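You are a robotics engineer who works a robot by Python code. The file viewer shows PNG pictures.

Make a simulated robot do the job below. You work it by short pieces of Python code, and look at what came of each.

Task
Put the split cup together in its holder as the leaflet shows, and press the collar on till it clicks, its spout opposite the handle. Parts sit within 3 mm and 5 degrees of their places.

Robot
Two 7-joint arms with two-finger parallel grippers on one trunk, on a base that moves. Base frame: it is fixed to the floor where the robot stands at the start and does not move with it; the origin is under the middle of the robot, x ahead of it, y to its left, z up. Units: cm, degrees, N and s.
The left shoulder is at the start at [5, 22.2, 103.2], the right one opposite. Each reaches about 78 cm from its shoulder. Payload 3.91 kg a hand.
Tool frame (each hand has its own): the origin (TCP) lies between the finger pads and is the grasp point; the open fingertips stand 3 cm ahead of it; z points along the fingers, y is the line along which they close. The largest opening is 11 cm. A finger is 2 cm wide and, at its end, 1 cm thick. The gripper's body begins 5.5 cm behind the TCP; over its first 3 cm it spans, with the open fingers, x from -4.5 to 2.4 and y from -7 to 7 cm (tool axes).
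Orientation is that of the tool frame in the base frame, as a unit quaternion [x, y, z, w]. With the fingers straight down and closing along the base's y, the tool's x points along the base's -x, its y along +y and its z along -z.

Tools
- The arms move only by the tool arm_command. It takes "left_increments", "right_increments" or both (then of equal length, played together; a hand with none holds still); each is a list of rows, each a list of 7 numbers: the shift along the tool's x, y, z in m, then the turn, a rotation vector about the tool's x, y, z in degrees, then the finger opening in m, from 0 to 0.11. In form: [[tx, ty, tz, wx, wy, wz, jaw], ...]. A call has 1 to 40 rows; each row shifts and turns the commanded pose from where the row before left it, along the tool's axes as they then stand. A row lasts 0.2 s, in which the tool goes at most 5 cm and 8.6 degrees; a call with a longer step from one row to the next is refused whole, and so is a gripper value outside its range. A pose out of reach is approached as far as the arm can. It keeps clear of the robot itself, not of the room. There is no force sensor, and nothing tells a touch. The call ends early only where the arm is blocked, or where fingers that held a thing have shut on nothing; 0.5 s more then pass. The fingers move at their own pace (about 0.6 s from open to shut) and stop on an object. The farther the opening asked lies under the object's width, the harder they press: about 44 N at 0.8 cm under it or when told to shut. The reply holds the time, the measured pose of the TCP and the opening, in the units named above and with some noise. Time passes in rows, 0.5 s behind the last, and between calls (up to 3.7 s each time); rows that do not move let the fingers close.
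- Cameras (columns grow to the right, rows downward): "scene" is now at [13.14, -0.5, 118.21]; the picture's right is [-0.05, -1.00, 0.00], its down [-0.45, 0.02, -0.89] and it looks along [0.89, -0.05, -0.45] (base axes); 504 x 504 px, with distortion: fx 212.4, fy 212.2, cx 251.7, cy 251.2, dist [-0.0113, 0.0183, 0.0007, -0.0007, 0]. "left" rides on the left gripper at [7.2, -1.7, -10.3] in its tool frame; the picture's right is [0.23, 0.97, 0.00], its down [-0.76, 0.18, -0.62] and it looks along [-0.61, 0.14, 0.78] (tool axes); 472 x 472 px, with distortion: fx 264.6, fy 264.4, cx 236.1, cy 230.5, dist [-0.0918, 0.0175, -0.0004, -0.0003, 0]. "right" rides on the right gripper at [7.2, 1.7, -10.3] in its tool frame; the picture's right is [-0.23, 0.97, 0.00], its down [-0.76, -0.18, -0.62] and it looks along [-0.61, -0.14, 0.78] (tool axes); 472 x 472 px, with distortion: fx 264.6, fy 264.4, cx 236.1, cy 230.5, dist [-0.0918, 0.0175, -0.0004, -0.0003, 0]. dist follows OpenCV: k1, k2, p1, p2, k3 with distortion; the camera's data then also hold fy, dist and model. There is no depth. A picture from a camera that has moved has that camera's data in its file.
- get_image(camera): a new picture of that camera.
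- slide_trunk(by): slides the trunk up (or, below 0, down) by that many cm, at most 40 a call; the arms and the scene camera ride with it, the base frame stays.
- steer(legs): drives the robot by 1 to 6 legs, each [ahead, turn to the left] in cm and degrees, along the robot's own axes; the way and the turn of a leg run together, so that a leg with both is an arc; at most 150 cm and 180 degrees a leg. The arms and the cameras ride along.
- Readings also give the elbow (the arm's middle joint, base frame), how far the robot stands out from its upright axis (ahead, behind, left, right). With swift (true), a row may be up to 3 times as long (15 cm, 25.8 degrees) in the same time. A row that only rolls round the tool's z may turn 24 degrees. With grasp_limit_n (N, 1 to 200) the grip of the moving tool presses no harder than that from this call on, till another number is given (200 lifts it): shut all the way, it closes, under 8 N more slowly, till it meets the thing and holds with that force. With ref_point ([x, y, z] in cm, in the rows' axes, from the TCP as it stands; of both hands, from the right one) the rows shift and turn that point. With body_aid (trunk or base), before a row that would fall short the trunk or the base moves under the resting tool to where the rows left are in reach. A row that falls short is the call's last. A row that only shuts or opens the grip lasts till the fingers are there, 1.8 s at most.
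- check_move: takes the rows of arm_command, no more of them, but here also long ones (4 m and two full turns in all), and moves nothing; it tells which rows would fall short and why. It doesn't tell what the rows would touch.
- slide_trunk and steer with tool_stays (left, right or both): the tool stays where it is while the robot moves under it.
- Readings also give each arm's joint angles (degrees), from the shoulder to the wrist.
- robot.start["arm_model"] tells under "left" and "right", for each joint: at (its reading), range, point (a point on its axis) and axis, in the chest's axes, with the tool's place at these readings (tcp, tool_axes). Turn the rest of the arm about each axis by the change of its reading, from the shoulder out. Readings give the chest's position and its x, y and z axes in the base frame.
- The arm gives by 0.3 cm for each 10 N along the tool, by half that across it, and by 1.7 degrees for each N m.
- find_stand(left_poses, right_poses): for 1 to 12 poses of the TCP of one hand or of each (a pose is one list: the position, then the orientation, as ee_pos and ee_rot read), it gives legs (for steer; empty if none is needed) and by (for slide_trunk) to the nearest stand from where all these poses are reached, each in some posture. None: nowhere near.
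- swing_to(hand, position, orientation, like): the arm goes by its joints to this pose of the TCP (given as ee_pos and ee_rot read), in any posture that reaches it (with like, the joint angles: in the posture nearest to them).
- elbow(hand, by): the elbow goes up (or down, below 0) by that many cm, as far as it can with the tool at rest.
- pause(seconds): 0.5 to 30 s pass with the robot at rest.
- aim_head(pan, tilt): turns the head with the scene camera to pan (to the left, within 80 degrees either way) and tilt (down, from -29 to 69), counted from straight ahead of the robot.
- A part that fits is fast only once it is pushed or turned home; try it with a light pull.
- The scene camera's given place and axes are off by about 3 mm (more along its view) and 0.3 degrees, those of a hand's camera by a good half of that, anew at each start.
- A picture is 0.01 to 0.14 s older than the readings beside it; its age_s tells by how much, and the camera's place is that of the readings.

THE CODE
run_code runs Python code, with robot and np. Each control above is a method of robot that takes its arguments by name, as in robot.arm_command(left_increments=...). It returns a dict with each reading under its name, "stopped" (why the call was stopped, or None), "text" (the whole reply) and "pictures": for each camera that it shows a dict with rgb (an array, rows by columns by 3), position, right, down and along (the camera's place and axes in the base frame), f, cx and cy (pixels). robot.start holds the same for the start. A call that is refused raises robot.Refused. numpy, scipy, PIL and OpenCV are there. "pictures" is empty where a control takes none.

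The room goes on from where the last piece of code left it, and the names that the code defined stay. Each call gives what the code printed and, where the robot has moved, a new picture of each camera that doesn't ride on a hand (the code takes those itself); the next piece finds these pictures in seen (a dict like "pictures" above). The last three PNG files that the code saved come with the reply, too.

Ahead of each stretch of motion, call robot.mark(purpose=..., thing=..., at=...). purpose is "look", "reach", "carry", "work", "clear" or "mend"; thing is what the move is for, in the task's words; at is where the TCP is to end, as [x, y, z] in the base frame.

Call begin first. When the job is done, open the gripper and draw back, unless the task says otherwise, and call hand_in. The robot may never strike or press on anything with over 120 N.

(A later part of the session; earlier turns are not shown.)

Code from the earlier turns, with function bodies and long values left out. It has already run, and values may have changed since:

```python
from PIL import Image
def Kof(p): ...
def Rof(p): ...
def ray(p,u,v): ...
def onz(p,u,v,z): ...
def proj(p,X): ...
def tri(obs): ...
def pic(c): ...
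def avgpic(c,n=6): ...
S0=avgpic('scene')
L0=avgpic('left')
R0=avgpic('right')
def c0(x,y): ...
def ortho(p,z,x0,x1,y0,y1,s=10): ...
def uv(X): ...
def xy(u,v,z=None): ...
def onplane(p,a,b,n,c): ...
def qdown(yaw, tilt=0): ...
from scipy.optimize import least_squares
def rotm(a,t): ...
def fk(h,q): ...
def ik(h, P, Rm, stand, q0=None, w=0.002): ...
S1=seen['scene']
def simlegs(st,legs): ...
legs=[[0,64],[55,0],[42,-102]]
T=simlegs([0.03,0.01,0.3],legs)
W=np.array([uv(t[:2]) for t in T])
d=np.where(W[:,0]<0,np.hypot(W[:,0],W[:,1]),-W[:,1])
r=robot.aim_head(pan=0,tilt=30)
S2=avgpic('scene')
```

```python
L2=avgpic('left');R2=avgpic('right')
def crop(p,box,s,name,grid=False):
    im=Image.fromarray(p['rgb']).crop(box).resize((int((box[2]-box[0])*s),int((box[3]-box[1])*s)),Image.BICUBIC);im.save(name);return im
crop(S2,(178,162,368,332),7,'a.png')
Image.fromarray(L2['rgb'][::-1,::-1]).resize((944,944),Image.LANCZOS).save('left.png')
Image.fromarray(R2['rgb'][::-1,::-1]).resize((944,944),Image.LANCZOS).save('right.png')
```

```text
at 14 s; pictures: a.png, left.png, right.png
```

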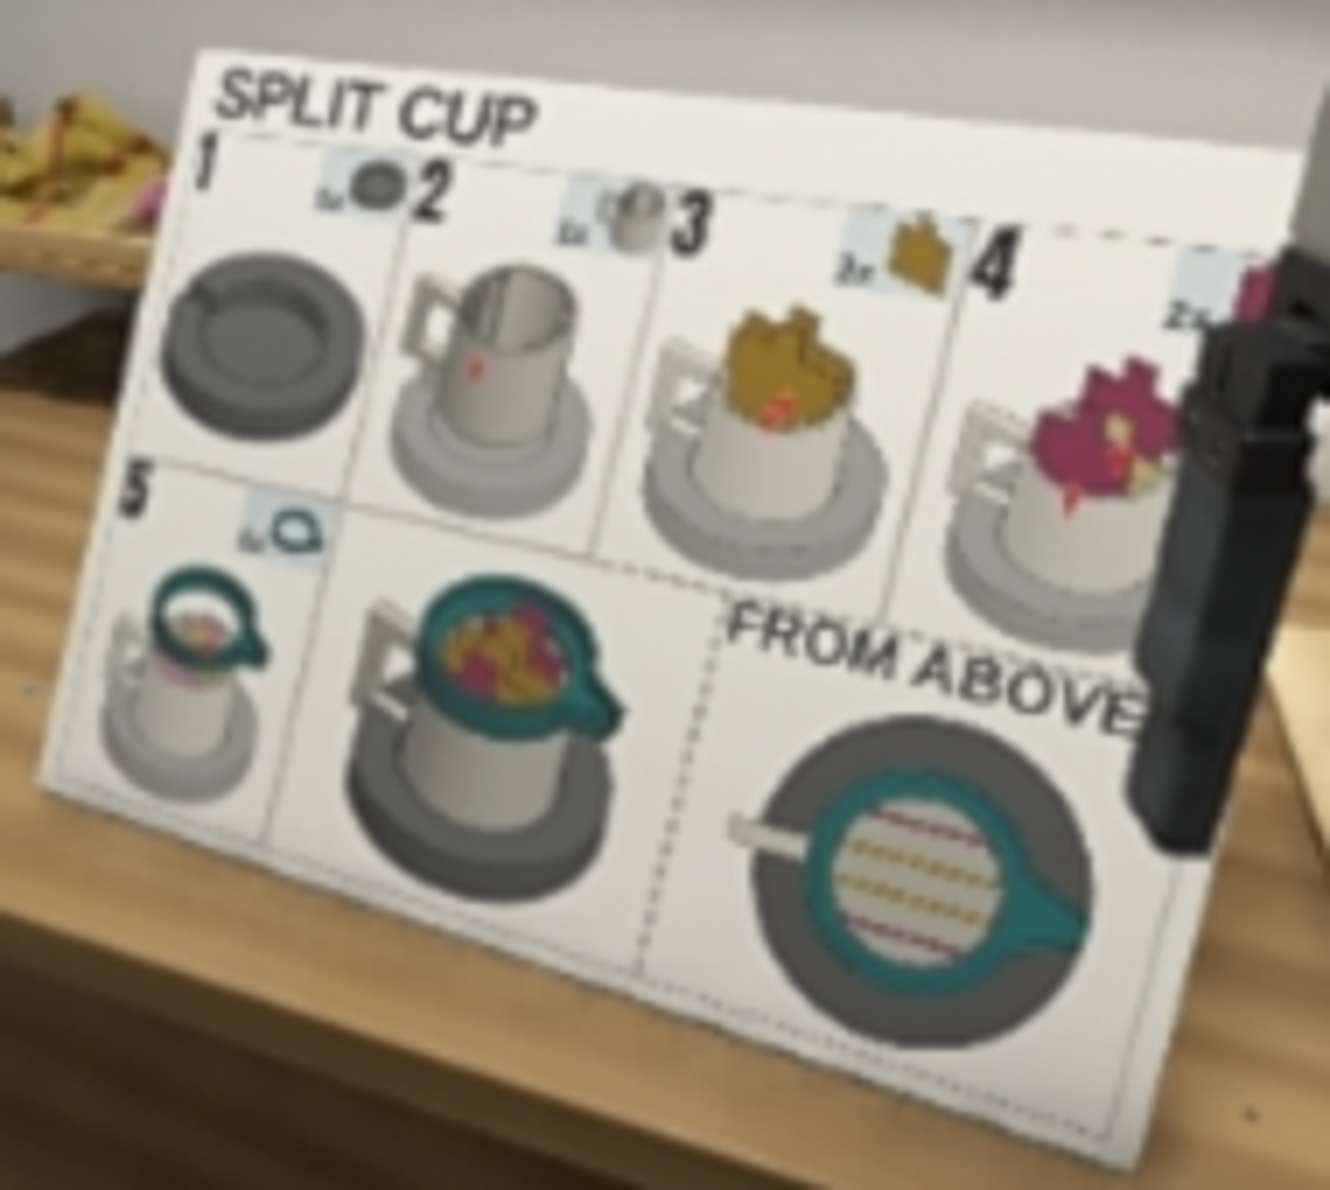

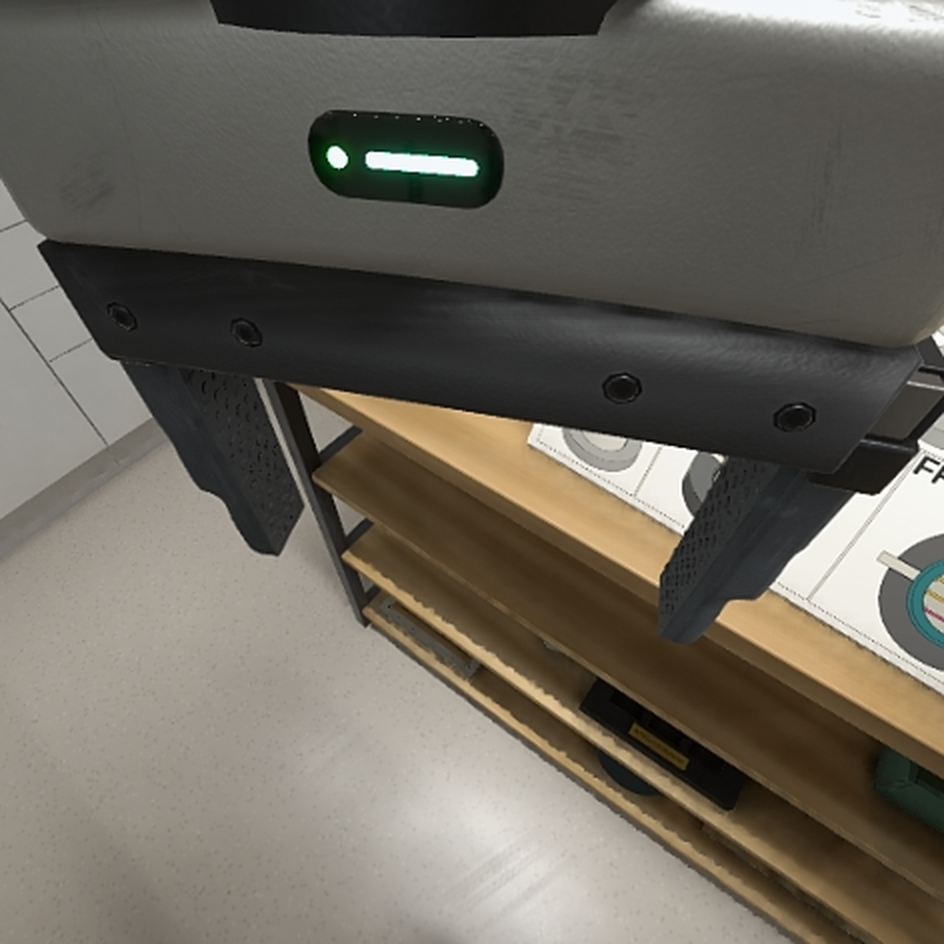

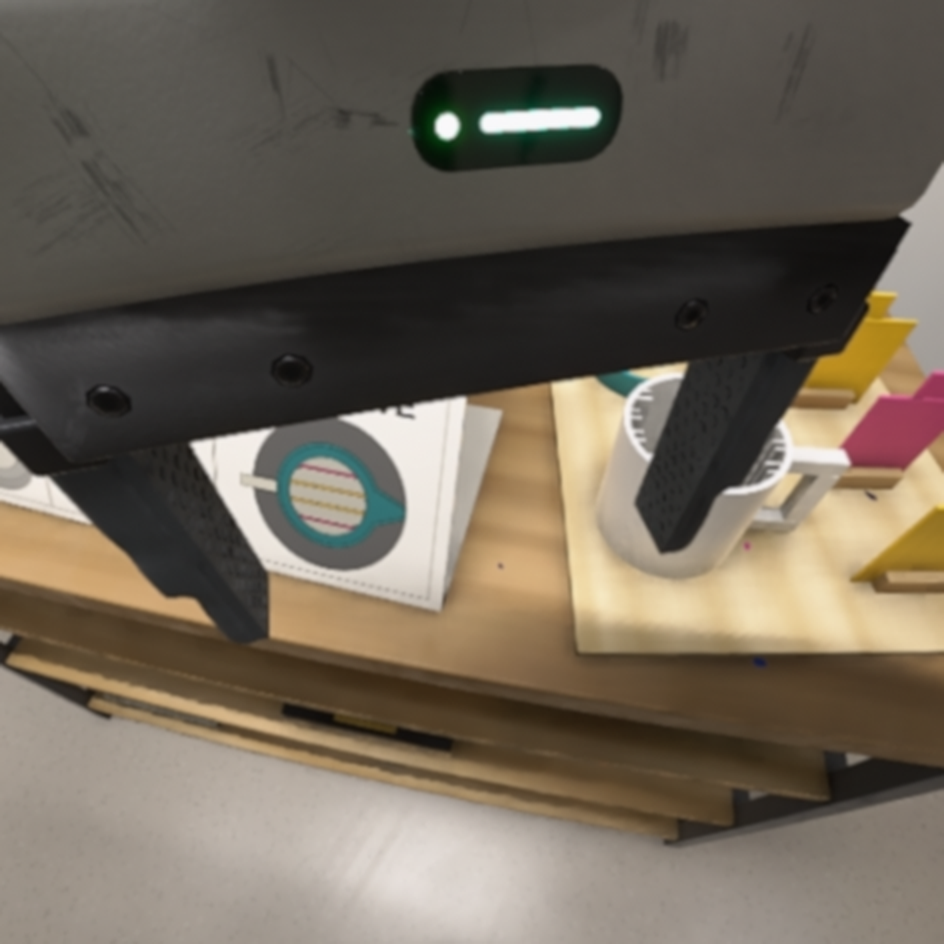

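```python
robot.mark(purpose='reach',thing='the cup',at=[98.8,51,127.7])
r=robot.slide_trunk(by=20);print(r['text'])
S3=avgpic('scene');L3=avgpic('left');R3=avgpic('right')
Image.fromarray(S3['rgb']).resize((1260,1260),Image.LANCZOS).save('b.png')
Image.fromarray(L3['rgb'][::-1,::-1]).resize((944,944),Image.LANCZOS).save('left.png')
Image.fromarray(R3['rgb'][::-1,::-1]).resize((944,944),Image.LANCZOS).save('right.png')
```

```text
time_s: 16.7
left_ee_pos: [98.71, 50.87, 127.62]
left_ee_rot: [0.318, 0.948, 0.0, -0.001]
left_finger_gap: 11.01
left_joint angles: [115.9, 44.3, -75.8, 104.7, 118.5, -114.9, 69.1]
left_elbow: [104.45, 75.74, 133.61]
right_ee_pos: [76.25, 21.64, 123.84]
right_ee_rot: [0.319, 0.948, 0.0, -0.001]
right_finger_gap: 10.99
right_joint angles: [105.2, 46.6, -69.1, 111.0, -66.9, 115.0, -108.4]
right_elbow: [53.89, 8.71, 129.76]
trunk travel left (down, up): [-47.4, 0.8]
robot x, y, heading: [59.09, 58.38, -37.1]
stands out: [40.4, 29.3, 48.3, 49.4]
chest position: [59.09, 58.22, 123.4]
chest axes: [[0.7965, -0.6047, 0.0003], [0.6047, 0.7965, 0.0], [-0.0002, 0.0001, 1.0]]
head pan, tilt: [0.0, 29.9]
at 17 s; pictures: scene, b.png, left.png, right.png
```

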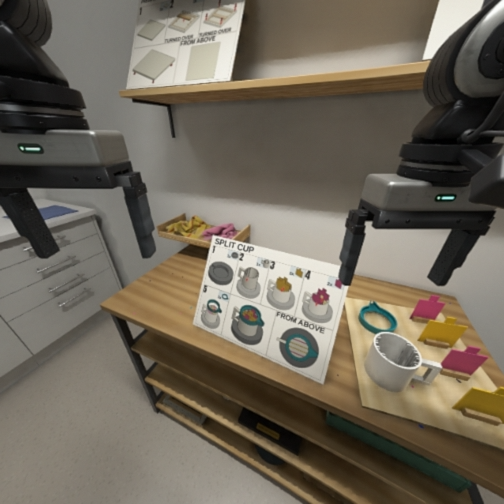

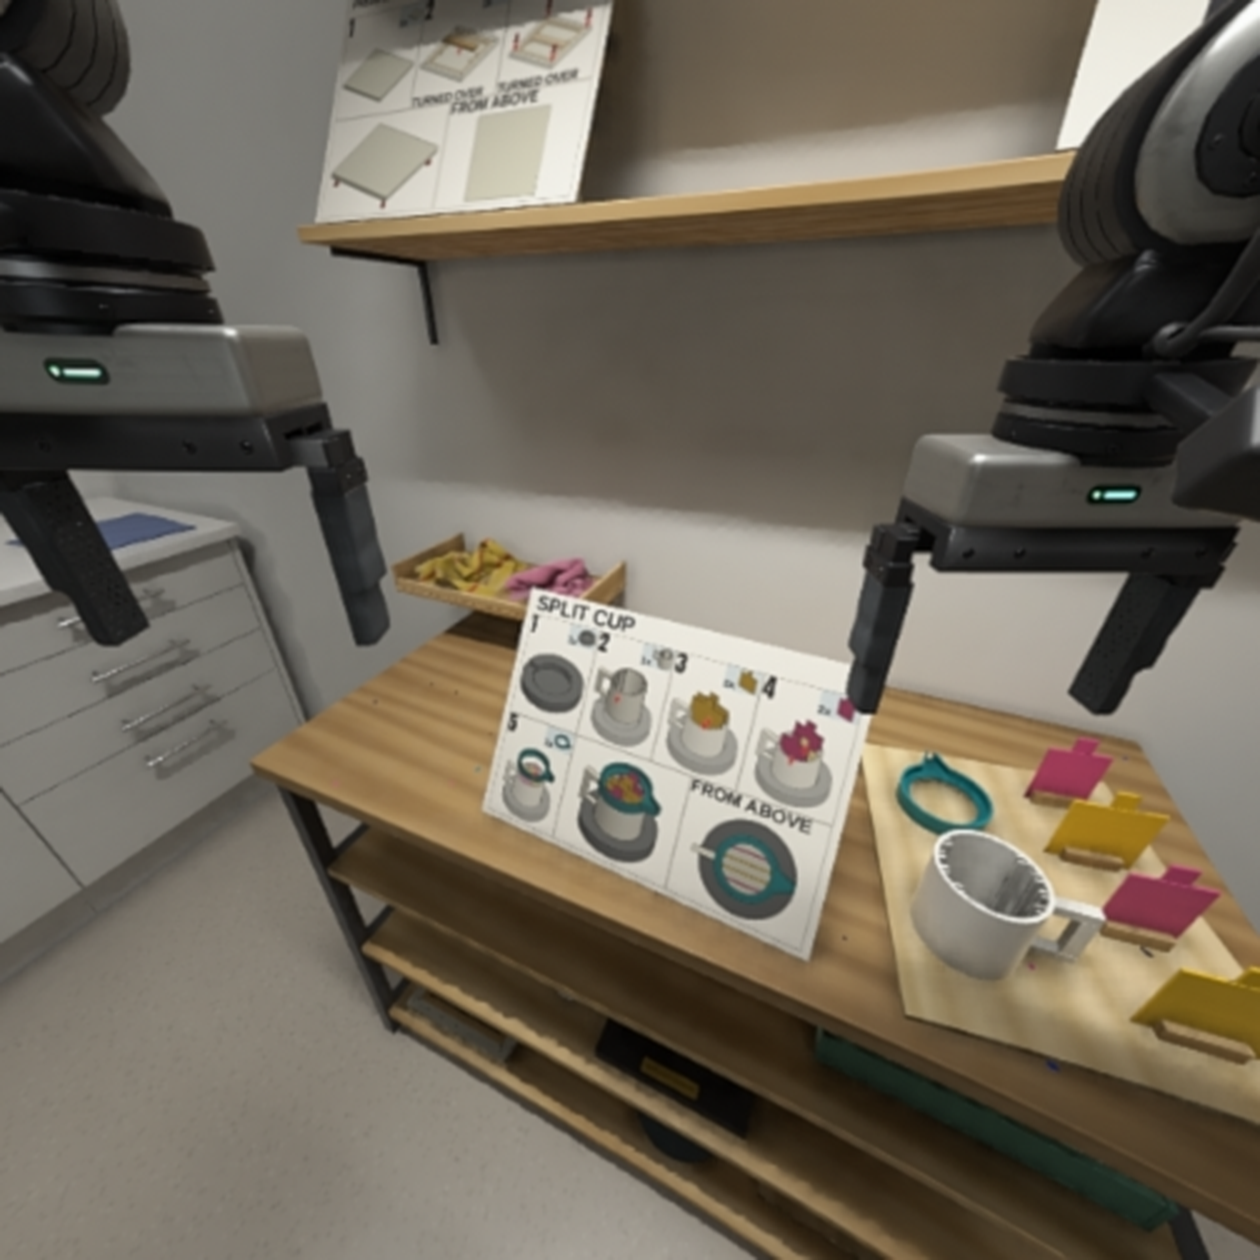

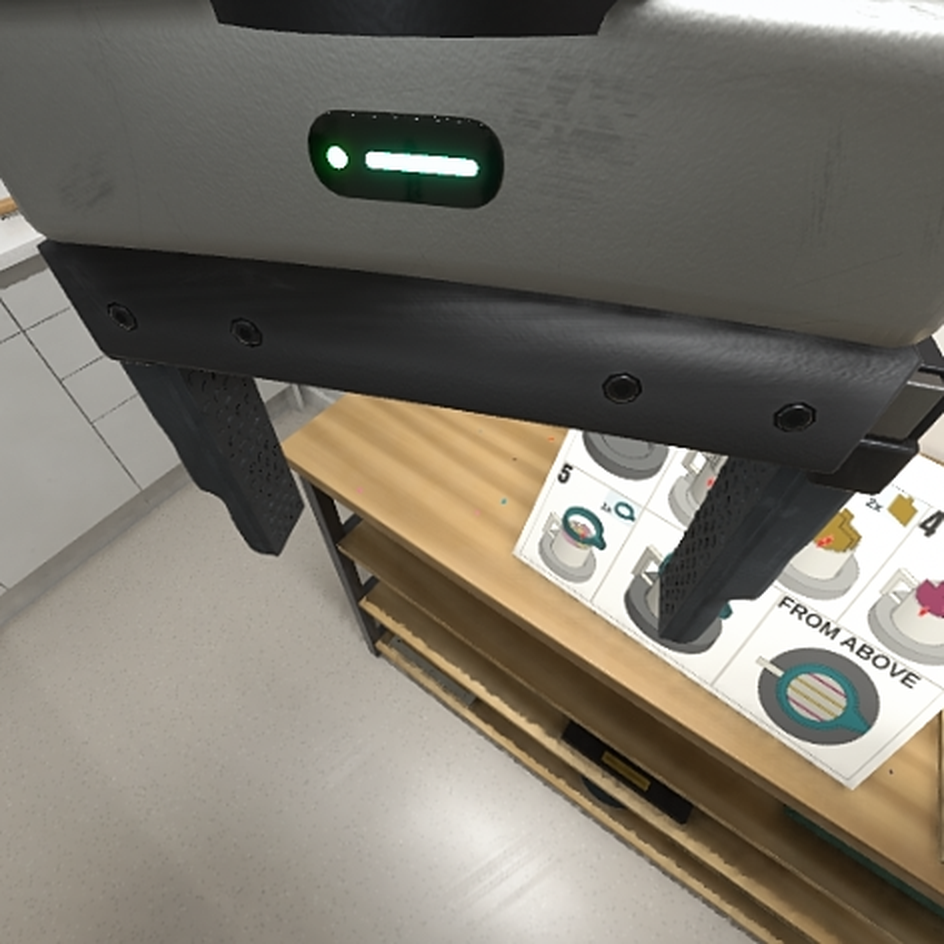

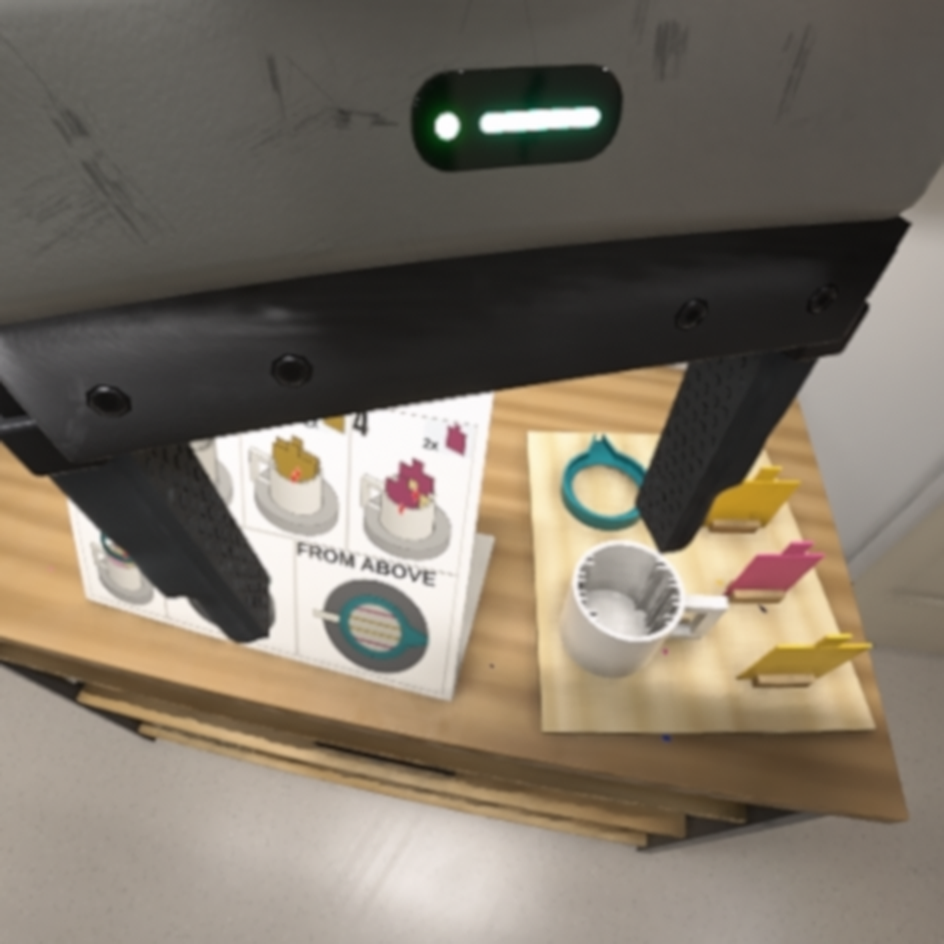

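```python
def s25(x,y): return ((x+.5)/2.5-.5,(y+.5)/2.5-.5)
def f2(x,y): return (471-((x+.5)/2-.5),471-((y+.5)/2-.5))
def T_(n,obs):
    X,e=tri(obs);print(n,X,uv(X),np.array(e).ravel());return X
T_('leaf BR',[(S2,*s25(851,821)),(S3,*s25(809,959)),(R2,*f2(440,610)),(R3,*f2(452,700)),(L3,*f2(849,787)),(S0,*c0(205,527))])
T_('leaf BL',[(S2,*s25(458,685)),(S3,*s25(482,811)),(L3,*f2(512,553)),(R3,*f2(86,598)),(L2,*f2(527,443)),(S0,*c0(100,362))])
T_('leaf TL',[(S2,*s25(516,422)),(S3,*s25(532,589)),(S0,*c0(210,85))])
T_('mat FL',[(S2,*s25(976,872)),(S3,*s25(907,1014)),(R2,*f2(578,652)),(R3,*f2(543,730)),(S0,*c0(228,585))])
T_('mat FR',[(R3,*f2(874,727)),(S0,*c0(565,855)),(L0,124/2,317/2)])
T_('ctr R',[(S0,*c0(442,972)),(L0,197/2,257/2),(R0,792/2,278/2),(R3,*f2(908,817))])
T_('ctr L',[(S2,*s25(196,646)),(S3,*s25(252,763)),(L3,*f2(280,445))])
T_('shelf L',[(S2,*s25(238,25)),(S3,*s25(300,240)),(S0,*s25(465,221))])
for h in ('left','right'):
  for P in [(67.5,36.5,92),(40,40,92),(40,45,100),(40,50,100),(40,30,100)]:
    r=robot.find_stand(**{h+'_poses':[[float(a) for a in list(xy(*P))+list(qdown(-61).as_quat())]]})
    if r['legs'] is None: print(h,P,None);continue
    T=simlegs([59.09,58.38,-37.1],r['legs'])[-1] if r['legs'] else np.array([59.09,58.38,-37.1])
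    print(h,P,r['legs'],r['by'],uv(T[:2]),T[2])
print(robot.check_move(left_increments=[[0,0,0.1,0,0,0,0.11]])['text'])
```

```text
leaf BR [82.47 17.51 82.03] [42.28  3.85 82.03] [-0.3  0.   0.1 -0.6  1.7 -1.   1.8 -0.9 -2.2 -1.8  1.3  0.1]
leaf BL [120.21  36.01  82.19] [84.28  5.68 82.19] [ 0.6  0.1  0.8 -0.7  0.7 -0.8  0.5 -1.3  1.2  0.4  0.4 -0.3]
leaf TL [126.32  22.88 108.33] [ 83.36  20.13 108.33] [-0.1  0.4  0.1 -0.  -0.  -0.2]
mat FL [73.91 14.35 82.3 ] [33.26  2.52 82.3 ] [ 1.   0.2  0.5 -1.   1.7 -1.5  1.  -2.   1.2 -0.2]
mat FR [48.95 -5.16 82.56] [ 2.    7.71 82.56] [ 1.1 -2.5  1.  -1.1 -1.8 -0.6]
ctr R [43.67  0.33 81.7 ] [-0.    0.36 81.7 ] [ 1.5 -1.4 -1.2 -0.8  0.1 -0.1  0.8 -2.8]
ctr L [150.58  59.13  81.29] [122.01  -0.08  81.29] [ 1.7 -0.4  1.1 -1.2  2.6 -1.8]
shelf L [174.55  30.69 148.39] [129.44  36.36 148.39] [ 0.4  0.6 -0.2 -0.  -0.1 -0.2]
left (67.5, 36.5, 92) [[15.0, 0.0], [0.0, -90.0]] -10.0 [ 47.5  -29.55] -127.10000000000036
left (40, 40, 92) [[0.0, -63.4], [16.77, 0.0], [0.0, -26.6]] -10.0 [ 30.75 -30.21] -127.10000000000056
left (40, 45, 100) [[0.0, -63.4], [16.77, 0.0], [0.0, -26.6]] 0.0 [ 30.75 -30.21] -127.10000000000056
left (40, 50, 100) None
left (40, 30, 100) [[0.0, -63.4], [16.77, 0.0], [0.0, 3.4]] 0.0 [ 30.75 -30.21] -97.09999999999943
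right (67.5, 36.5, 92) [[15.0, 0.0], [0.0, 60.0]] -10.0 [ 47.5  -29.55] 22.900000000000052
right (40, 40, 92) [[15.0, 0.0], [0.0, 30.0]] -10.0 [ 47.5  -29.55] -7.099999999999994
right (40, 45, 100) [[15.0, 0.0], [0.0, 30.0]] 0.0 [ 47.5  -29.55] -7.099999999999994
right (40, 50, 100) None
right (40, 30, 100) [[15.0, 0.0]] 0.0 [ 47.5  -29.55] -37.1
every row is in reach
at 17 s; pictures: scene
```

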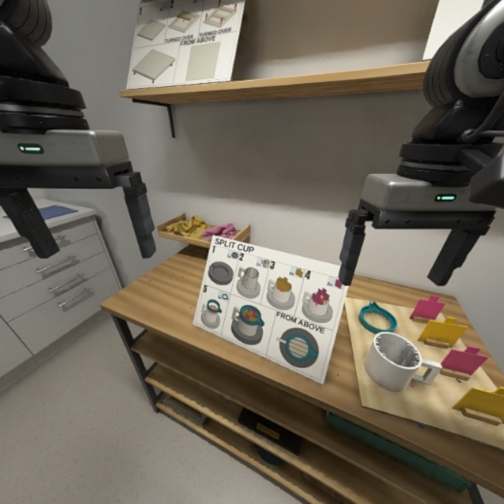

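```python
legs=[[15.7,-83]]
T=simlegs([59.09,58.38,-37.1],legs);print(uv(T[-1,:2]),T[-1])
robot.mark(purpose='reach',thing='the cup',at=[float(a) for a in xy(15.8,4.7,127.6)])
r=robot.steer(legs=legs);print(r['stopped'],r['robot x, y, heading'],uv(r['robot x, y, heading'][:2]))
r=robot.aim_head(pan=45,tilt=38);print(r['text'])
S4=avgpic('scene');L4=avgpic('left');R4=avgpic('right')
Image.fromarray(S4['rgb']).resize((1260,1260),Image.LANCZOS).save('b.png')
Image.fromarray(L4['rgb'][::-1,::-1]).resize((944,944),Image.LANCZOS).save('left.png')
```

```text
[ 37.08 -29.5 ] [  61.93   44.3  -120.1 ]
None [62.1, 44.24, -119.8] [ 37.2  -29.37]
time_s: 22.3
left_ee_pos: [60.05, 3.92, 127.65]
left_ee_rot: [0.865, 0.501, -0.001, -0.001]
left_finger_gap: 11.01
left_joint angles: [115.9, 44.3, -75.7, 104.5, 118.5, -115.0, 69.1]
left_elbow: [85.79, 1.73, 133.77]
right_ee_pos: [28.05, 22.4, 123.69]
right_ee_rot: [0.865, 0.502, -0.001, 0.0]
right_finger_gap: 10.99
right_joint angles: [105.3, 46.6, -69.0, 110.9, -66.8, 115.2, -108.4]
right_elbow: [12.45, 42.83, 129.48]
trunk travel left (down, up): [-47.5, 0.8]
robot x, y, heading: [62.09, 44.23, -119.8]
stands out: [40.5, 29.3, 48.3, 49.3]
chest position: [62.07, 44.05, 123.37]
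chest axes: [[-0.4955, -0.8686, 0.0], [0.8686, -0.4955, 0.0], [0.0, 0.0, 1.0]]
head pan, tilt: [44.9, 38.0]
at 22 s; pictures: scene, b.png, left.png
```

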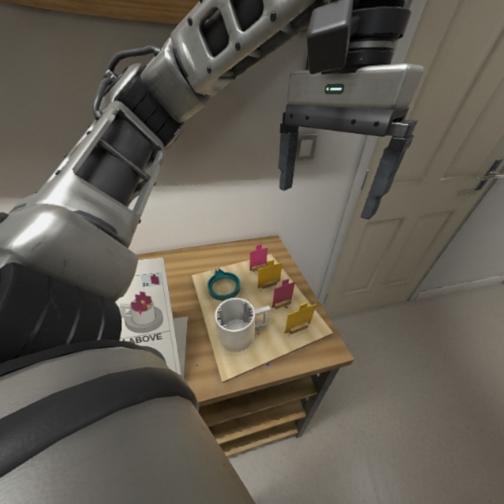

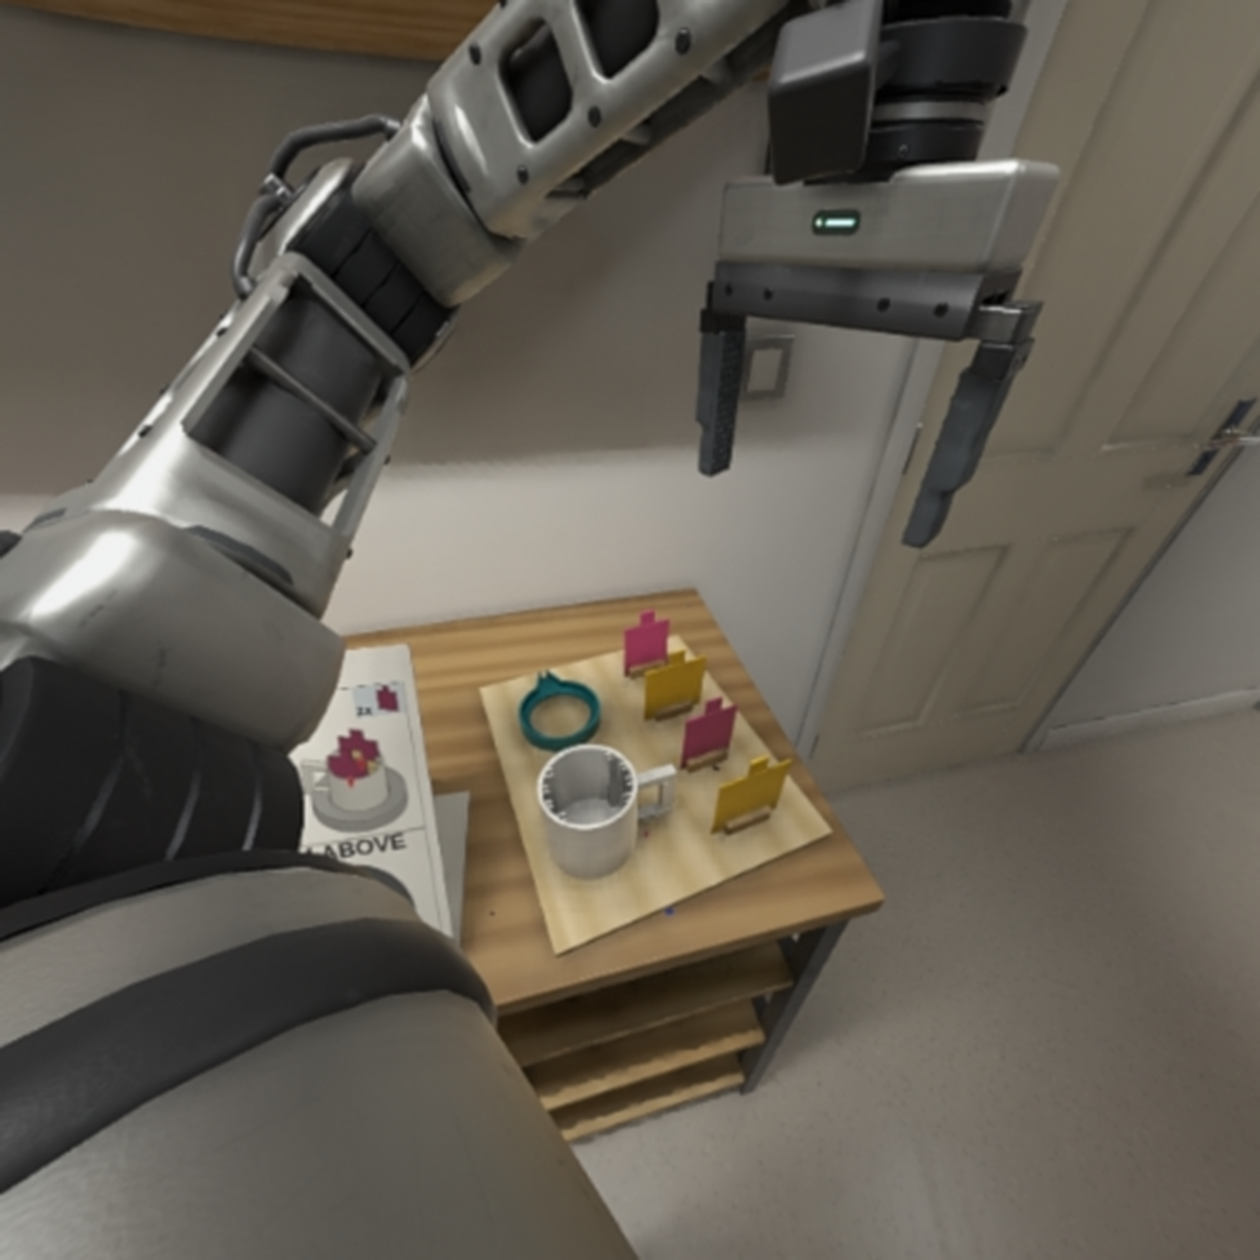

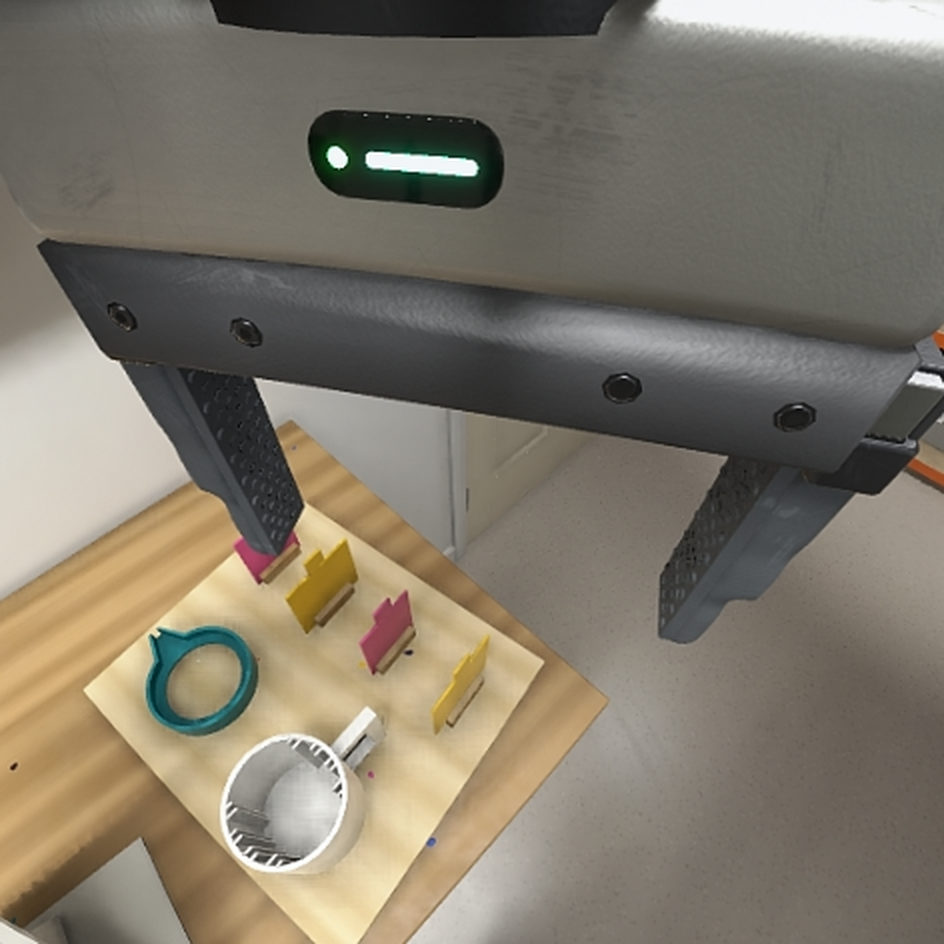

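```python
from PIL import ImageDraw
from scipy.ndimage import map_coordinates
def view(p,box,s,curves=(),name=None,step=10,pts=(),interp=Image.BICUBIC,gamma=1):
    box=tuple(int(b) for b in box)
    a=p['rgb'] if gamma==1 else (255*(p['rgb']/255.)**gamma).astype(np.uint8)
    im=Image.fromarray(a).crop(box).resize((int((box[2]-box[0])*s),int((box[3]-box[1])*s)),interp)
    d=ImageDraw.Draw(im)
    tr=lambda q:((q[0]-box[0]+.5)*s-.5,(q[1]-box[1]+.5)*s-.5)
    if step:
        for x in range(-(-box[0]//step)*step,box[2],step):
            X=tr((x,0))[0];d.line([(X,0),(X,8)],fill=(255,0,0));d.text((X+2,8),str(x),fill=(255,0,0))
        for y in range(-(-box[1]//step)*step,box[3],step):
            Y=tr((0,y))[1];d.line([(0,Y),(8,Y)],fill=(255,0,0));d.text((10,Y-4),str(y),fill=(255,0,0))
    cols=[(255,0,0),(0,160,255),(0,255,0),(255,0,255)]
    for i,c in enumerate(curves):
        col=cols[0]
        if isinstance(c,tuple): c,col=c[0],cols[c[1]]
        q=proj(p,c)
        if len(q)==1:
            x,y=tr(q[0]);d.line([(x-4,y),(x+4,y)],fill=col);d.line([(x,y-4),(x,y+4)],fill=col)
        else: d.line([tr(a) for a in q],fill=col,width=1)
    for q in pts:
        x,y=tr(q);d.ellipse([x-1,y-1,x+1,y+1],fill=(0,255,0))
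    if name: im.save(name)
    return im
def boxat(p,X,r):
    q=proj(p,X)[0];return (int(q[0]-r),int(q[1]-r),int(q[0]-r)+2*r,int(q[1]-r)+2*r)
def unz(box,s,x,y): return (box[0]+(x+.5)/s-.5,box[1]+(y+.5)/s-.5)
def circ(c,r,z,a0=0,a1=360,n=90):
    a=np.radians(np.linspace(a0,a1,n));return np.c_[c[0]+r*np.cos(a),c[1]+r*np.sin(a),np.full(n,z)]
def montage(ims,ncol,name):
    w=max(i.width for i in ims);h=max(i.height for i in ims);nr=-(-len(ims)//ncol)
    M=Image.new('RGB',(w*ncol,h*nr))
    for k,i in enumerate(ims): M.paste(i,((k%ncol)*w,(k//ncol)*h))
    M.save(name)
view(L4,(270,25,410,165),9,name='a.png')
view(L4,(215,95,365,215),8,name='b.png')
view(S4,(200,235,330,360),9,name='c.png')
```

```text
at 22 s; pictures: a.png, b.png, c.png
```

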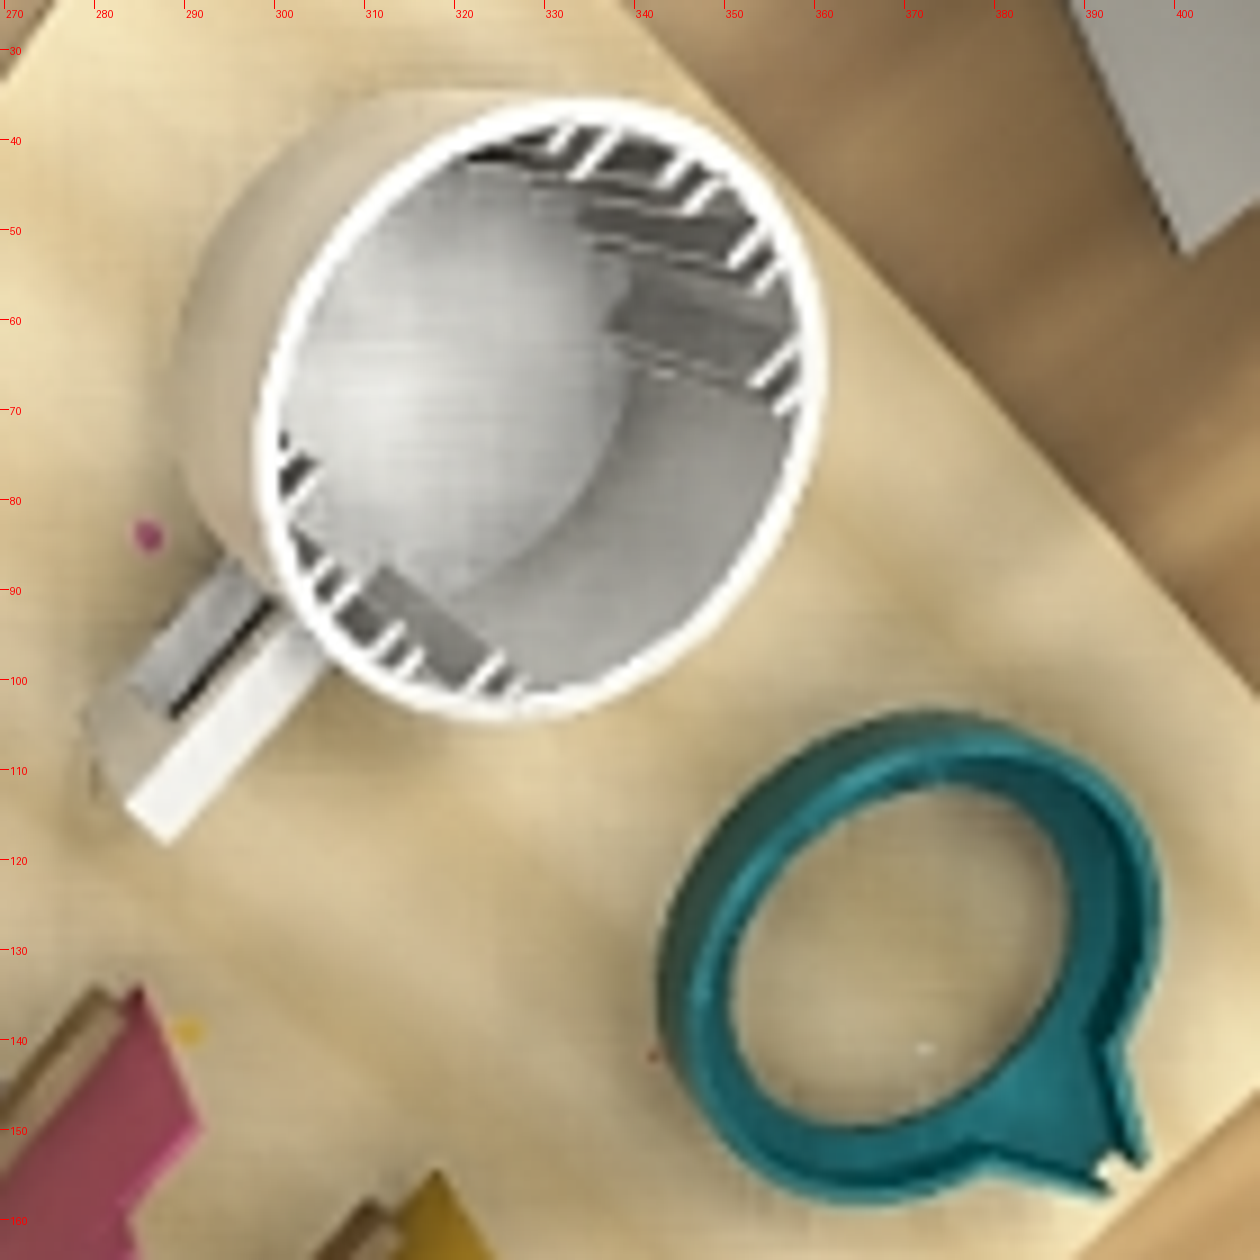

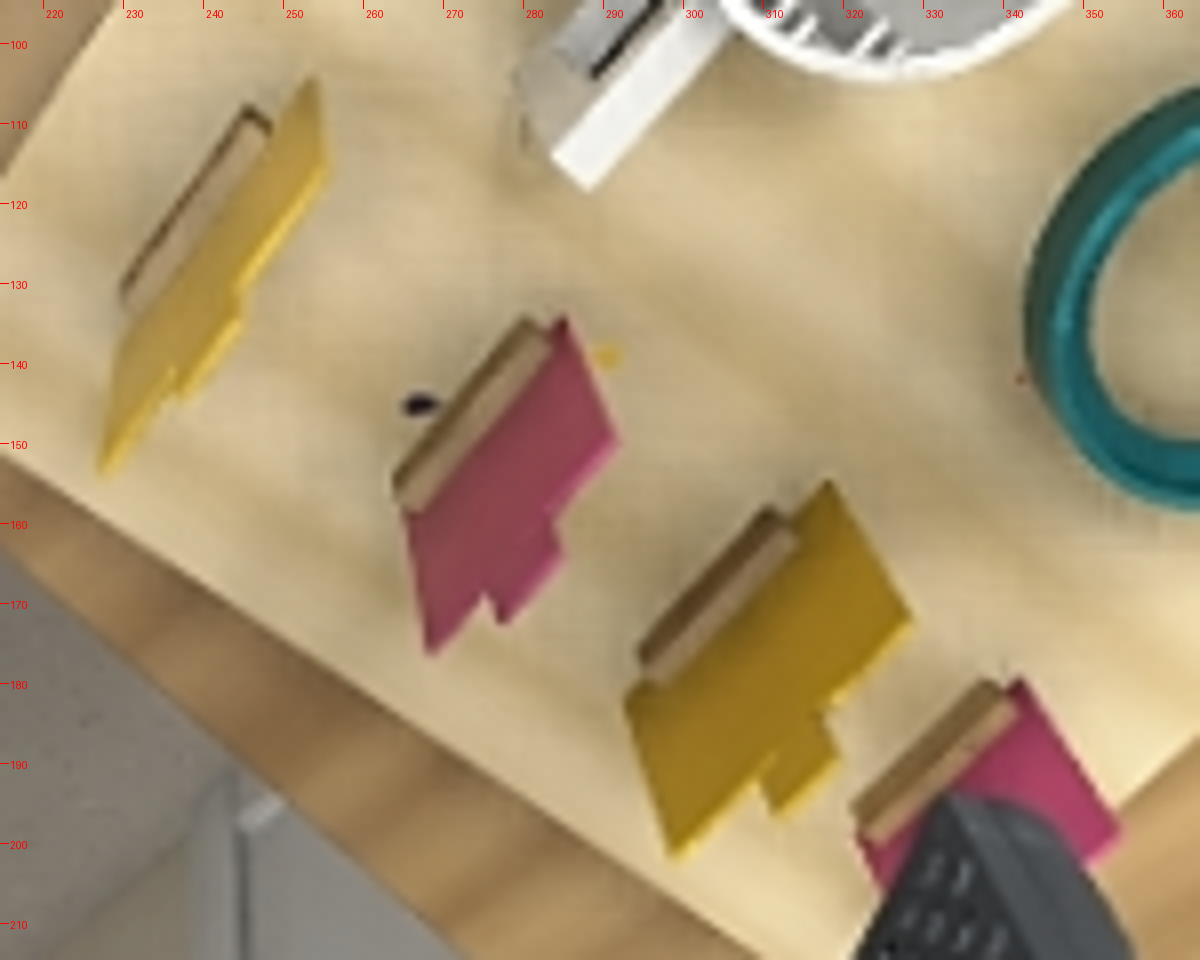

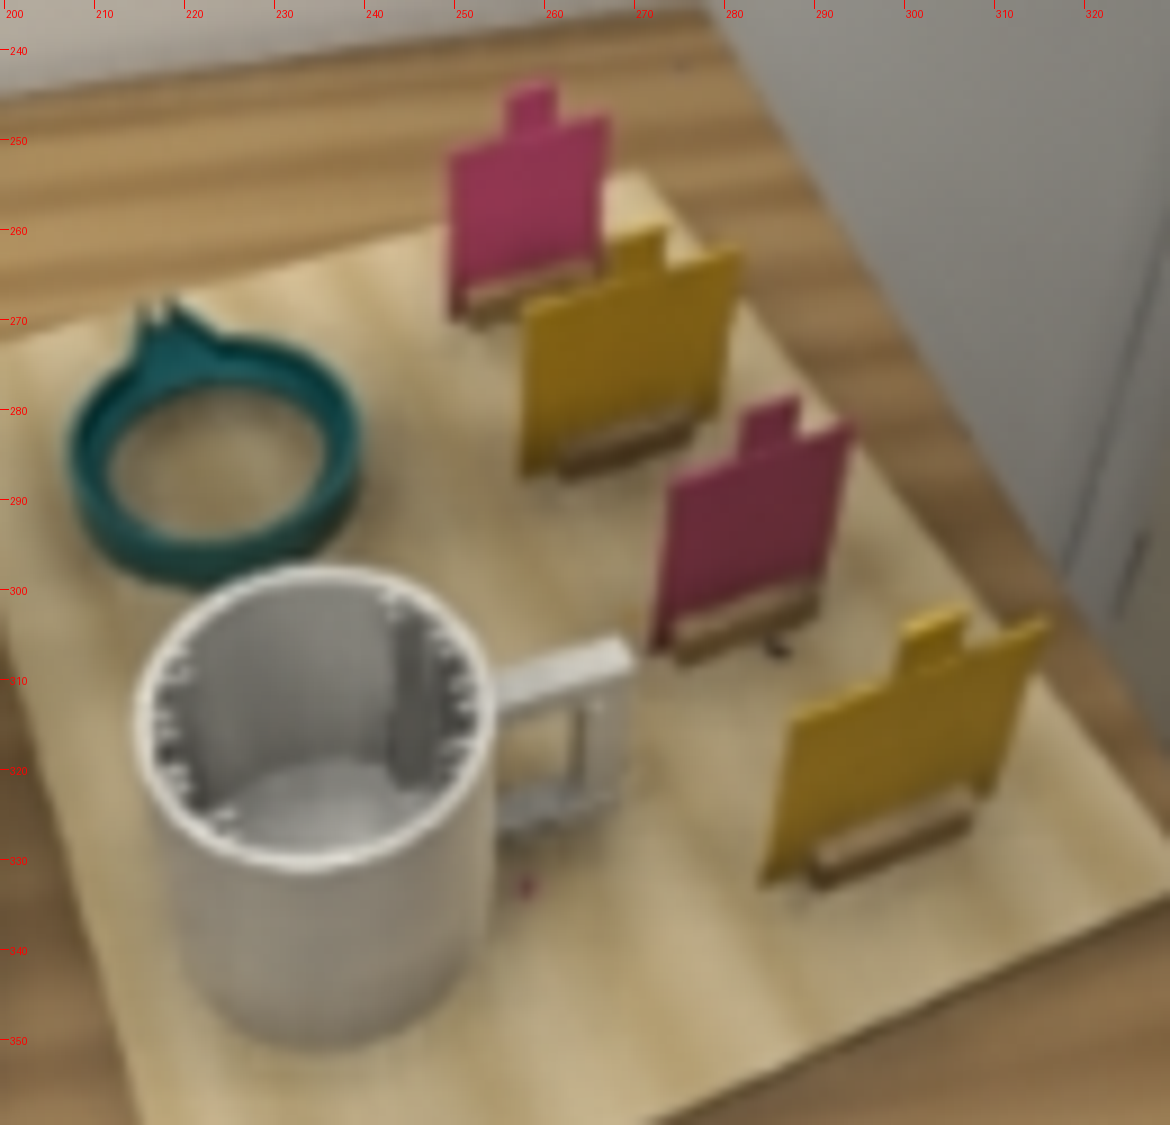

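```python
bA=(270,25,410,165);bB=(215,95,365,215);bC=(200,235,330,360)
A=lambda x,y:(L4,*unz(bA,9,x,y));B=lambda x,y:(L4,*unz(bB,8,x,y));C=lambda x,y:(S4,*unz(bC,9,x,y));Z=lambda x,y:(S0,*c0(x,y))
rim=[A(*q) for q in [(590,95),(750,168),(828,360),(770,575),(510,724),(330,650),(253,450),(320,240),(430,135)]]+[C(*q) for q in [(330,564),(496,712),(305,872),(135,722)]]+[Z(*q) for q in [(322,445),(486,438),(405,411),(405,474)]]
def fitcirc(obs,x0,fixz=None):
    def f(x):
        z=x[3] if fixz is None else fixz
        return [np.linalg.norm(onz(*o,z)[:2]-x[:2])-x[2] for o in obs]
    s=least_squares(f,x0);return s.x,s.fun
x,e=fitcirc(rim,[75,3,4.7,92]);print(x,e);cup0=x
h1=T_('handle a',[A(123,805),C(634,664),Z(487,527)]);h2=T_('handle b',[A(167,846),C(620,637),Z(502,519)])
hm=(h1+h2)/2;print('handle dir',np.degrees(np.arctan2(*(hm[:2]-x[:2])[::-1])),np.linalg.norm(hm[:2]-x[:2]))
D={}
D['y1']=[T_('y1 TL',[B(329,168),C(790,715),Z(465,542)]),T_('y1 TR',[B(102,475),C(1050,622),Z(579,601)]),T_('y1 BL',[B(314,75),C(758,888)]),T_('y1 tabL',[B(240,318),C(902,630),Z(503,532)]),T_('y1 tabR',[B(180,400),C(968,609),Z(534,543)])]
D['p1']=[T_('p1 TL',[B(619,437),C(668,482),Z(595,502)]),T_('p1 TR',[B(429,657),C(857,423),Z(690,541)]),T_('p1 BL',[B(565,314),C(650,655)]),T_('p1 tabL',[B(565,553),C(742,412),Z(630,477)]),T_('p1 tabR',[B(501,626),C(801,395),Z(660,488)])]
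D['y2']=[T_('y2 TL',[B(915,623),C(522,308),Z(688,451)]),T_('y2 TR',[B(673,862),C(744,246),Z(805,495)]),T_('y2 BL',[B(829,478),C(518,478)]),T_('y2 tabL',[B(841,762),C(608,240),Z(736,436)]),T_('y2 tabR',[B(778,820),C(667,226),Z(763,444)])]
D['p2']=[T_('p2 TL',[B(1125,830),C(446,156),Z(787,422)]),T_('p2 TR',[C(610,114),Z(879,449)]),T_('p2 BL',[B(1020,677),C(448,323)]),T_('p2 tabL',[C(505,92),Z(822,400)]),T_('p2 tabR',[C(557,80),Z(851,407)])]
for k,d in D.items():
    w=d[0]-d[1];print(k,'w',np.linalg.norm(w),'dir',np.degrees(np.arctan2(w[1],w[0])),'tab',(d[3]+d[4])/2,np.linalg.norm(d[3]-d[4]),'c',(d[0]+d[1])/2)
T_('dot',[A(148,536),C(527,885)]);T_('dot',[B(420,404),C(777,648),Z(628,671)])
```

```text
[74.66  2.22  4.98 91.94] [-0.4  -0.37 -0.06  0.35  0.33  0.16  0.01 -0.17 -0.27 -0.16 -0.22  0.23  0.22  0.69 -0.44  0.04  0.05]
handle a [66.63 -2.55 90.09] [18.78 13.88 90.09] [-0.  -2.9  0.6  0.3  1.6 -0.7]
handle b [67.27 -3.43 90.2 ] [18.92 14.96 90.2 ] [-0.3 -3.3  0.5 -0.1  1.6 -0.5]
handle dir -145.92247388821528 9.308324364592037
y1 TL [62.   -1.11 91.54] [15.4  10.4  91.54] [ 0.  -2.9  0.7 -0.3  1.3 -0.2]
y1 TR [55.3  -6.2  91.82] [ 7.08 11.66 91.82] [-0.5 -2.2  0.1 -0.9  0.8  0.1]
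y1 BL [62.12 -2.12 80.92] [15.02 11.34 80.92] [ 0.5 -0.2  0.4  0.1]
y1 tabL [59.42 -3.04 93.56] [12.21 10.86 93.56] [-0.2 -2.5  0.5  0.2  1.6 -0.6]
y1 tabR [57.74 -4.33 93.7 ] [10.12 11.19 93.7 ] [-0.2 -2.5  0.5 -0.5  1.1 -0.2]
p1 TL [66.87 -8.69 91.41] [16.05 19.39 91.41] [-0.  -2.9  0.5  0.1  1.6 -0.7]
p1 TR [ 61.49 -12.87  91.56] [ 9.32 20.48 91.56] [-0.1 -2.4  0.4 -0.5  1.1 -0.3]
p1 BL [67.1 -9.9 81.1] [15.67 20.55 81.1 ] [ 0.5 -0.1  0.4  0.1]
p1 tabL [ 65.   -10.14  93.72] [13.72 19.76 93.72] [-0.  -2.3  0.4 -0.2  1.1 -0.4]
p1 tabR [ 63.31 -11.43  93.78] [11.61 20.09 93.78] [ 0.2 -2.5  0.5 -0.5  1.  -0.2]
y2 TL [ 73.12 -15.2   91.6 ] [18.41 28.09 91.6 ] [ 0.8 -2.7  0.8 -0.2  1.1 -0.4]
y2 TR [ 66.33 -20.42  91.69] [ 9.96 29.42 91.69] [ 0.2 -1.8  0.4 -0.3  0.8 -0.3]
y2 BL [ 73.47 -16.4   81.46] [18.15 29.31 81.46] [ 0.8 -0.2  0.5  0.2]
y2 tabL [ 70.62 -17.35  93.57] [15.2  28.78 93.57] [ 0.8 -2.5  0.8 -0.4  0.9 -0.3]
y2 tabR [ 68.85 -18.44  93.77] [13.12 28.89 93.77] [ 0.4 -2.3  0.6 -0.5  0.8 -0.2]
p2 TL [ 78.05 -22.9   91.4 ] [19.06 37.22 91.4 ] [ 0.7 -2.2  0.6 -0.1  0.9 -0.5]
p2 TR [ 72.71 -26.89  91.51] [12.46 38.16 91.51] [ 0.   0.1  0.  -0. ]
p2 BL [ 78.63 -24.81  80.69] [18.66 39.17 80.69] [ 0.7 -0.1  0.4  0.2]
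p2 tabL [ 76.31 -24.23  93.58] [16.9  37.55 93.58] [-0.   0.5  0.3 -0.4]
p2 tabR [ 74.58 -25.48  93.69] [14.78 37.82 93.69] [-0.   0.3  0.2 -0.2]
y1 w 8.427046131821193 dir 37.21672560951095 tab [58.58 -3.69 93.63] 2.1227849695886944 c [58.65 -3.66 91.68]
p1 w 6.819564454558602 dir 37.82032796741755 tab [ 64.16 -10.78  93.75] 2.1317717578625675 c [ 64.18 -10.78  91.48]
y2 w 8.561455239956327 dir 37.52161126097301 tab [ 69.73 -17.89  93.67] 2.093689938790048 c [ 69.72 -17.81  91.65]
p2 w 6.662265996683443 dir 36.722822690804485 tab [ 75.45 -24.85  93.64] 2.1362165533052972 c [ 75.38 -24.89  91.45]
dot [69.14 -0.22 81.05] [22.09 13.04 81.05] [ 0.7 -0.2  0.5  0.2]
dot [ 62.77 -10.29  82.5 ] [11.68 18.83 82.5 ] [ 0.1 -2.   0.5  0.   1.2 -0.5]
at 22 s; pictures: none, as the robot has not moved
```

```python
for i in range(4):
    r=robot.get_image(camera='left');p=r['pictures']['left'];print(p['position'],np.round(p['along'],4).tolist(),r.get('left_ee_pos'),r.get('left_ee_rot'),p['rgb'][100,100])
print(r['text'],r.keys())
STAND=np.array([62.09,44.2,-119.8,123.3])
q=np.array([115.9,44.3,-75.7,104.5,118.5,-115.0,69.1])
for P,yaw in [((60,3.9,127.6),-120),((64,3,122),-170),((68,2,117),-220),((72,2,113),-270),((74.7,2.2,108),-326),((74.7,2.2,99),-326),((74.7,2.2,91),-326),((74.7,2.2,103),-326),(xy(31,28,103),-300),(xy(40,37,103),-260),(xy(55,37,103),-200),(xy(67.5,36.5,100),-162),(xy(67.5,36.5,91),-162)]:
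    q,e,pts=ik('left',P,qdown(yaw).as_matrix(),STAND,q);print(uv(P),q.round(),round(e,2),'elbow',uv(pts[3]).round())
```

```text
[ 62.18  11.1  137.93] [-0.1781, -0.5982, -0.7813] None None [113 106  97]
[ 62.18  11.1  137.93] [-0.1781, -0.5982, -0.7813] None None [132 124 114]
[ 62.18  11.1  137.93] [-0.1781, -0.5982, -0.7813] None None [121 113 104]
[ 62.18  11.1  137.93] [-0.1781, -0.5982, -0.7813] None None [119 111 102]
taken dict_keys(['stopped', 'text', 'taken', 'pictures'])
[ 16.04   5.04 127.6 ] [ 116.   44.  -76.  105.  118. -115.   69.] 0.0 elbow [ 38.  19. 134.]
[ 19.12   7.75 122.  ] [ 105.   55.  -72.  115.  113. -113.   17.] 0.0 elbow [ 42.  21. 129.]
[ 22.16  10.54 117.  ] [  97.   66.  -70.  123.  107. -110.  -40.] 0.0 elbow [ 47.  22. 126.]
[ 25.67  12.46 113.  ] [  91.   77.  -71.  129.  103. -105.  -97.] 0.0 elbow [ 52.  21. 124.]
[ 28.14  13.57 108.  ] [  85.   85.  -76.  133.   96.  -97. -158.] 0.0 elbow [ 56.  20. 123.]
[28.14 13.57 99.  ] [  74.   85.  -86.  132.   81.  -82. -158.] 0.0 elbow [ 56.  20. 122.]
[28.14 13.57 91.  ] [  65.   80.  -93.  126.   69.  -71. -156.] 0.0 elbow [ 54.  20. 120.]
[ 28.14  13.57 103.  ] [  78.   85.  -81.  133.   88.  -89. -159.] 0.0 elbow [ 56.  20. 123.]
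[ 31.  28. 103.] [  78.   90.  -81.  106.   89.  -88. -163.] 0.0 elbow [ 58.  19. 123.]
[ 40.  37. 103.] [  78.   96.  -82.   88.   91.  -86. -148.] 0.0 elbow [ 61.  17. 124.]
[ 55.  37. 103.] [  78.  113.  -87.   85.   96.  -83. -109.] 0.0 elbow [ 67.  11. 125.]
[ 67.5  36.5 100. ] [ 80. 120. -97.  71. 100. -77. -92.] 0.0 elbow [ 70.   8. 125.]
[67.5 36.5 91. ] [  88.  114. -119.   65.  105.  -63.  -95.] 0.0 elbow [ 68.  11. 123.]
at 22 s; pictures: none, as the robot has not moved
```

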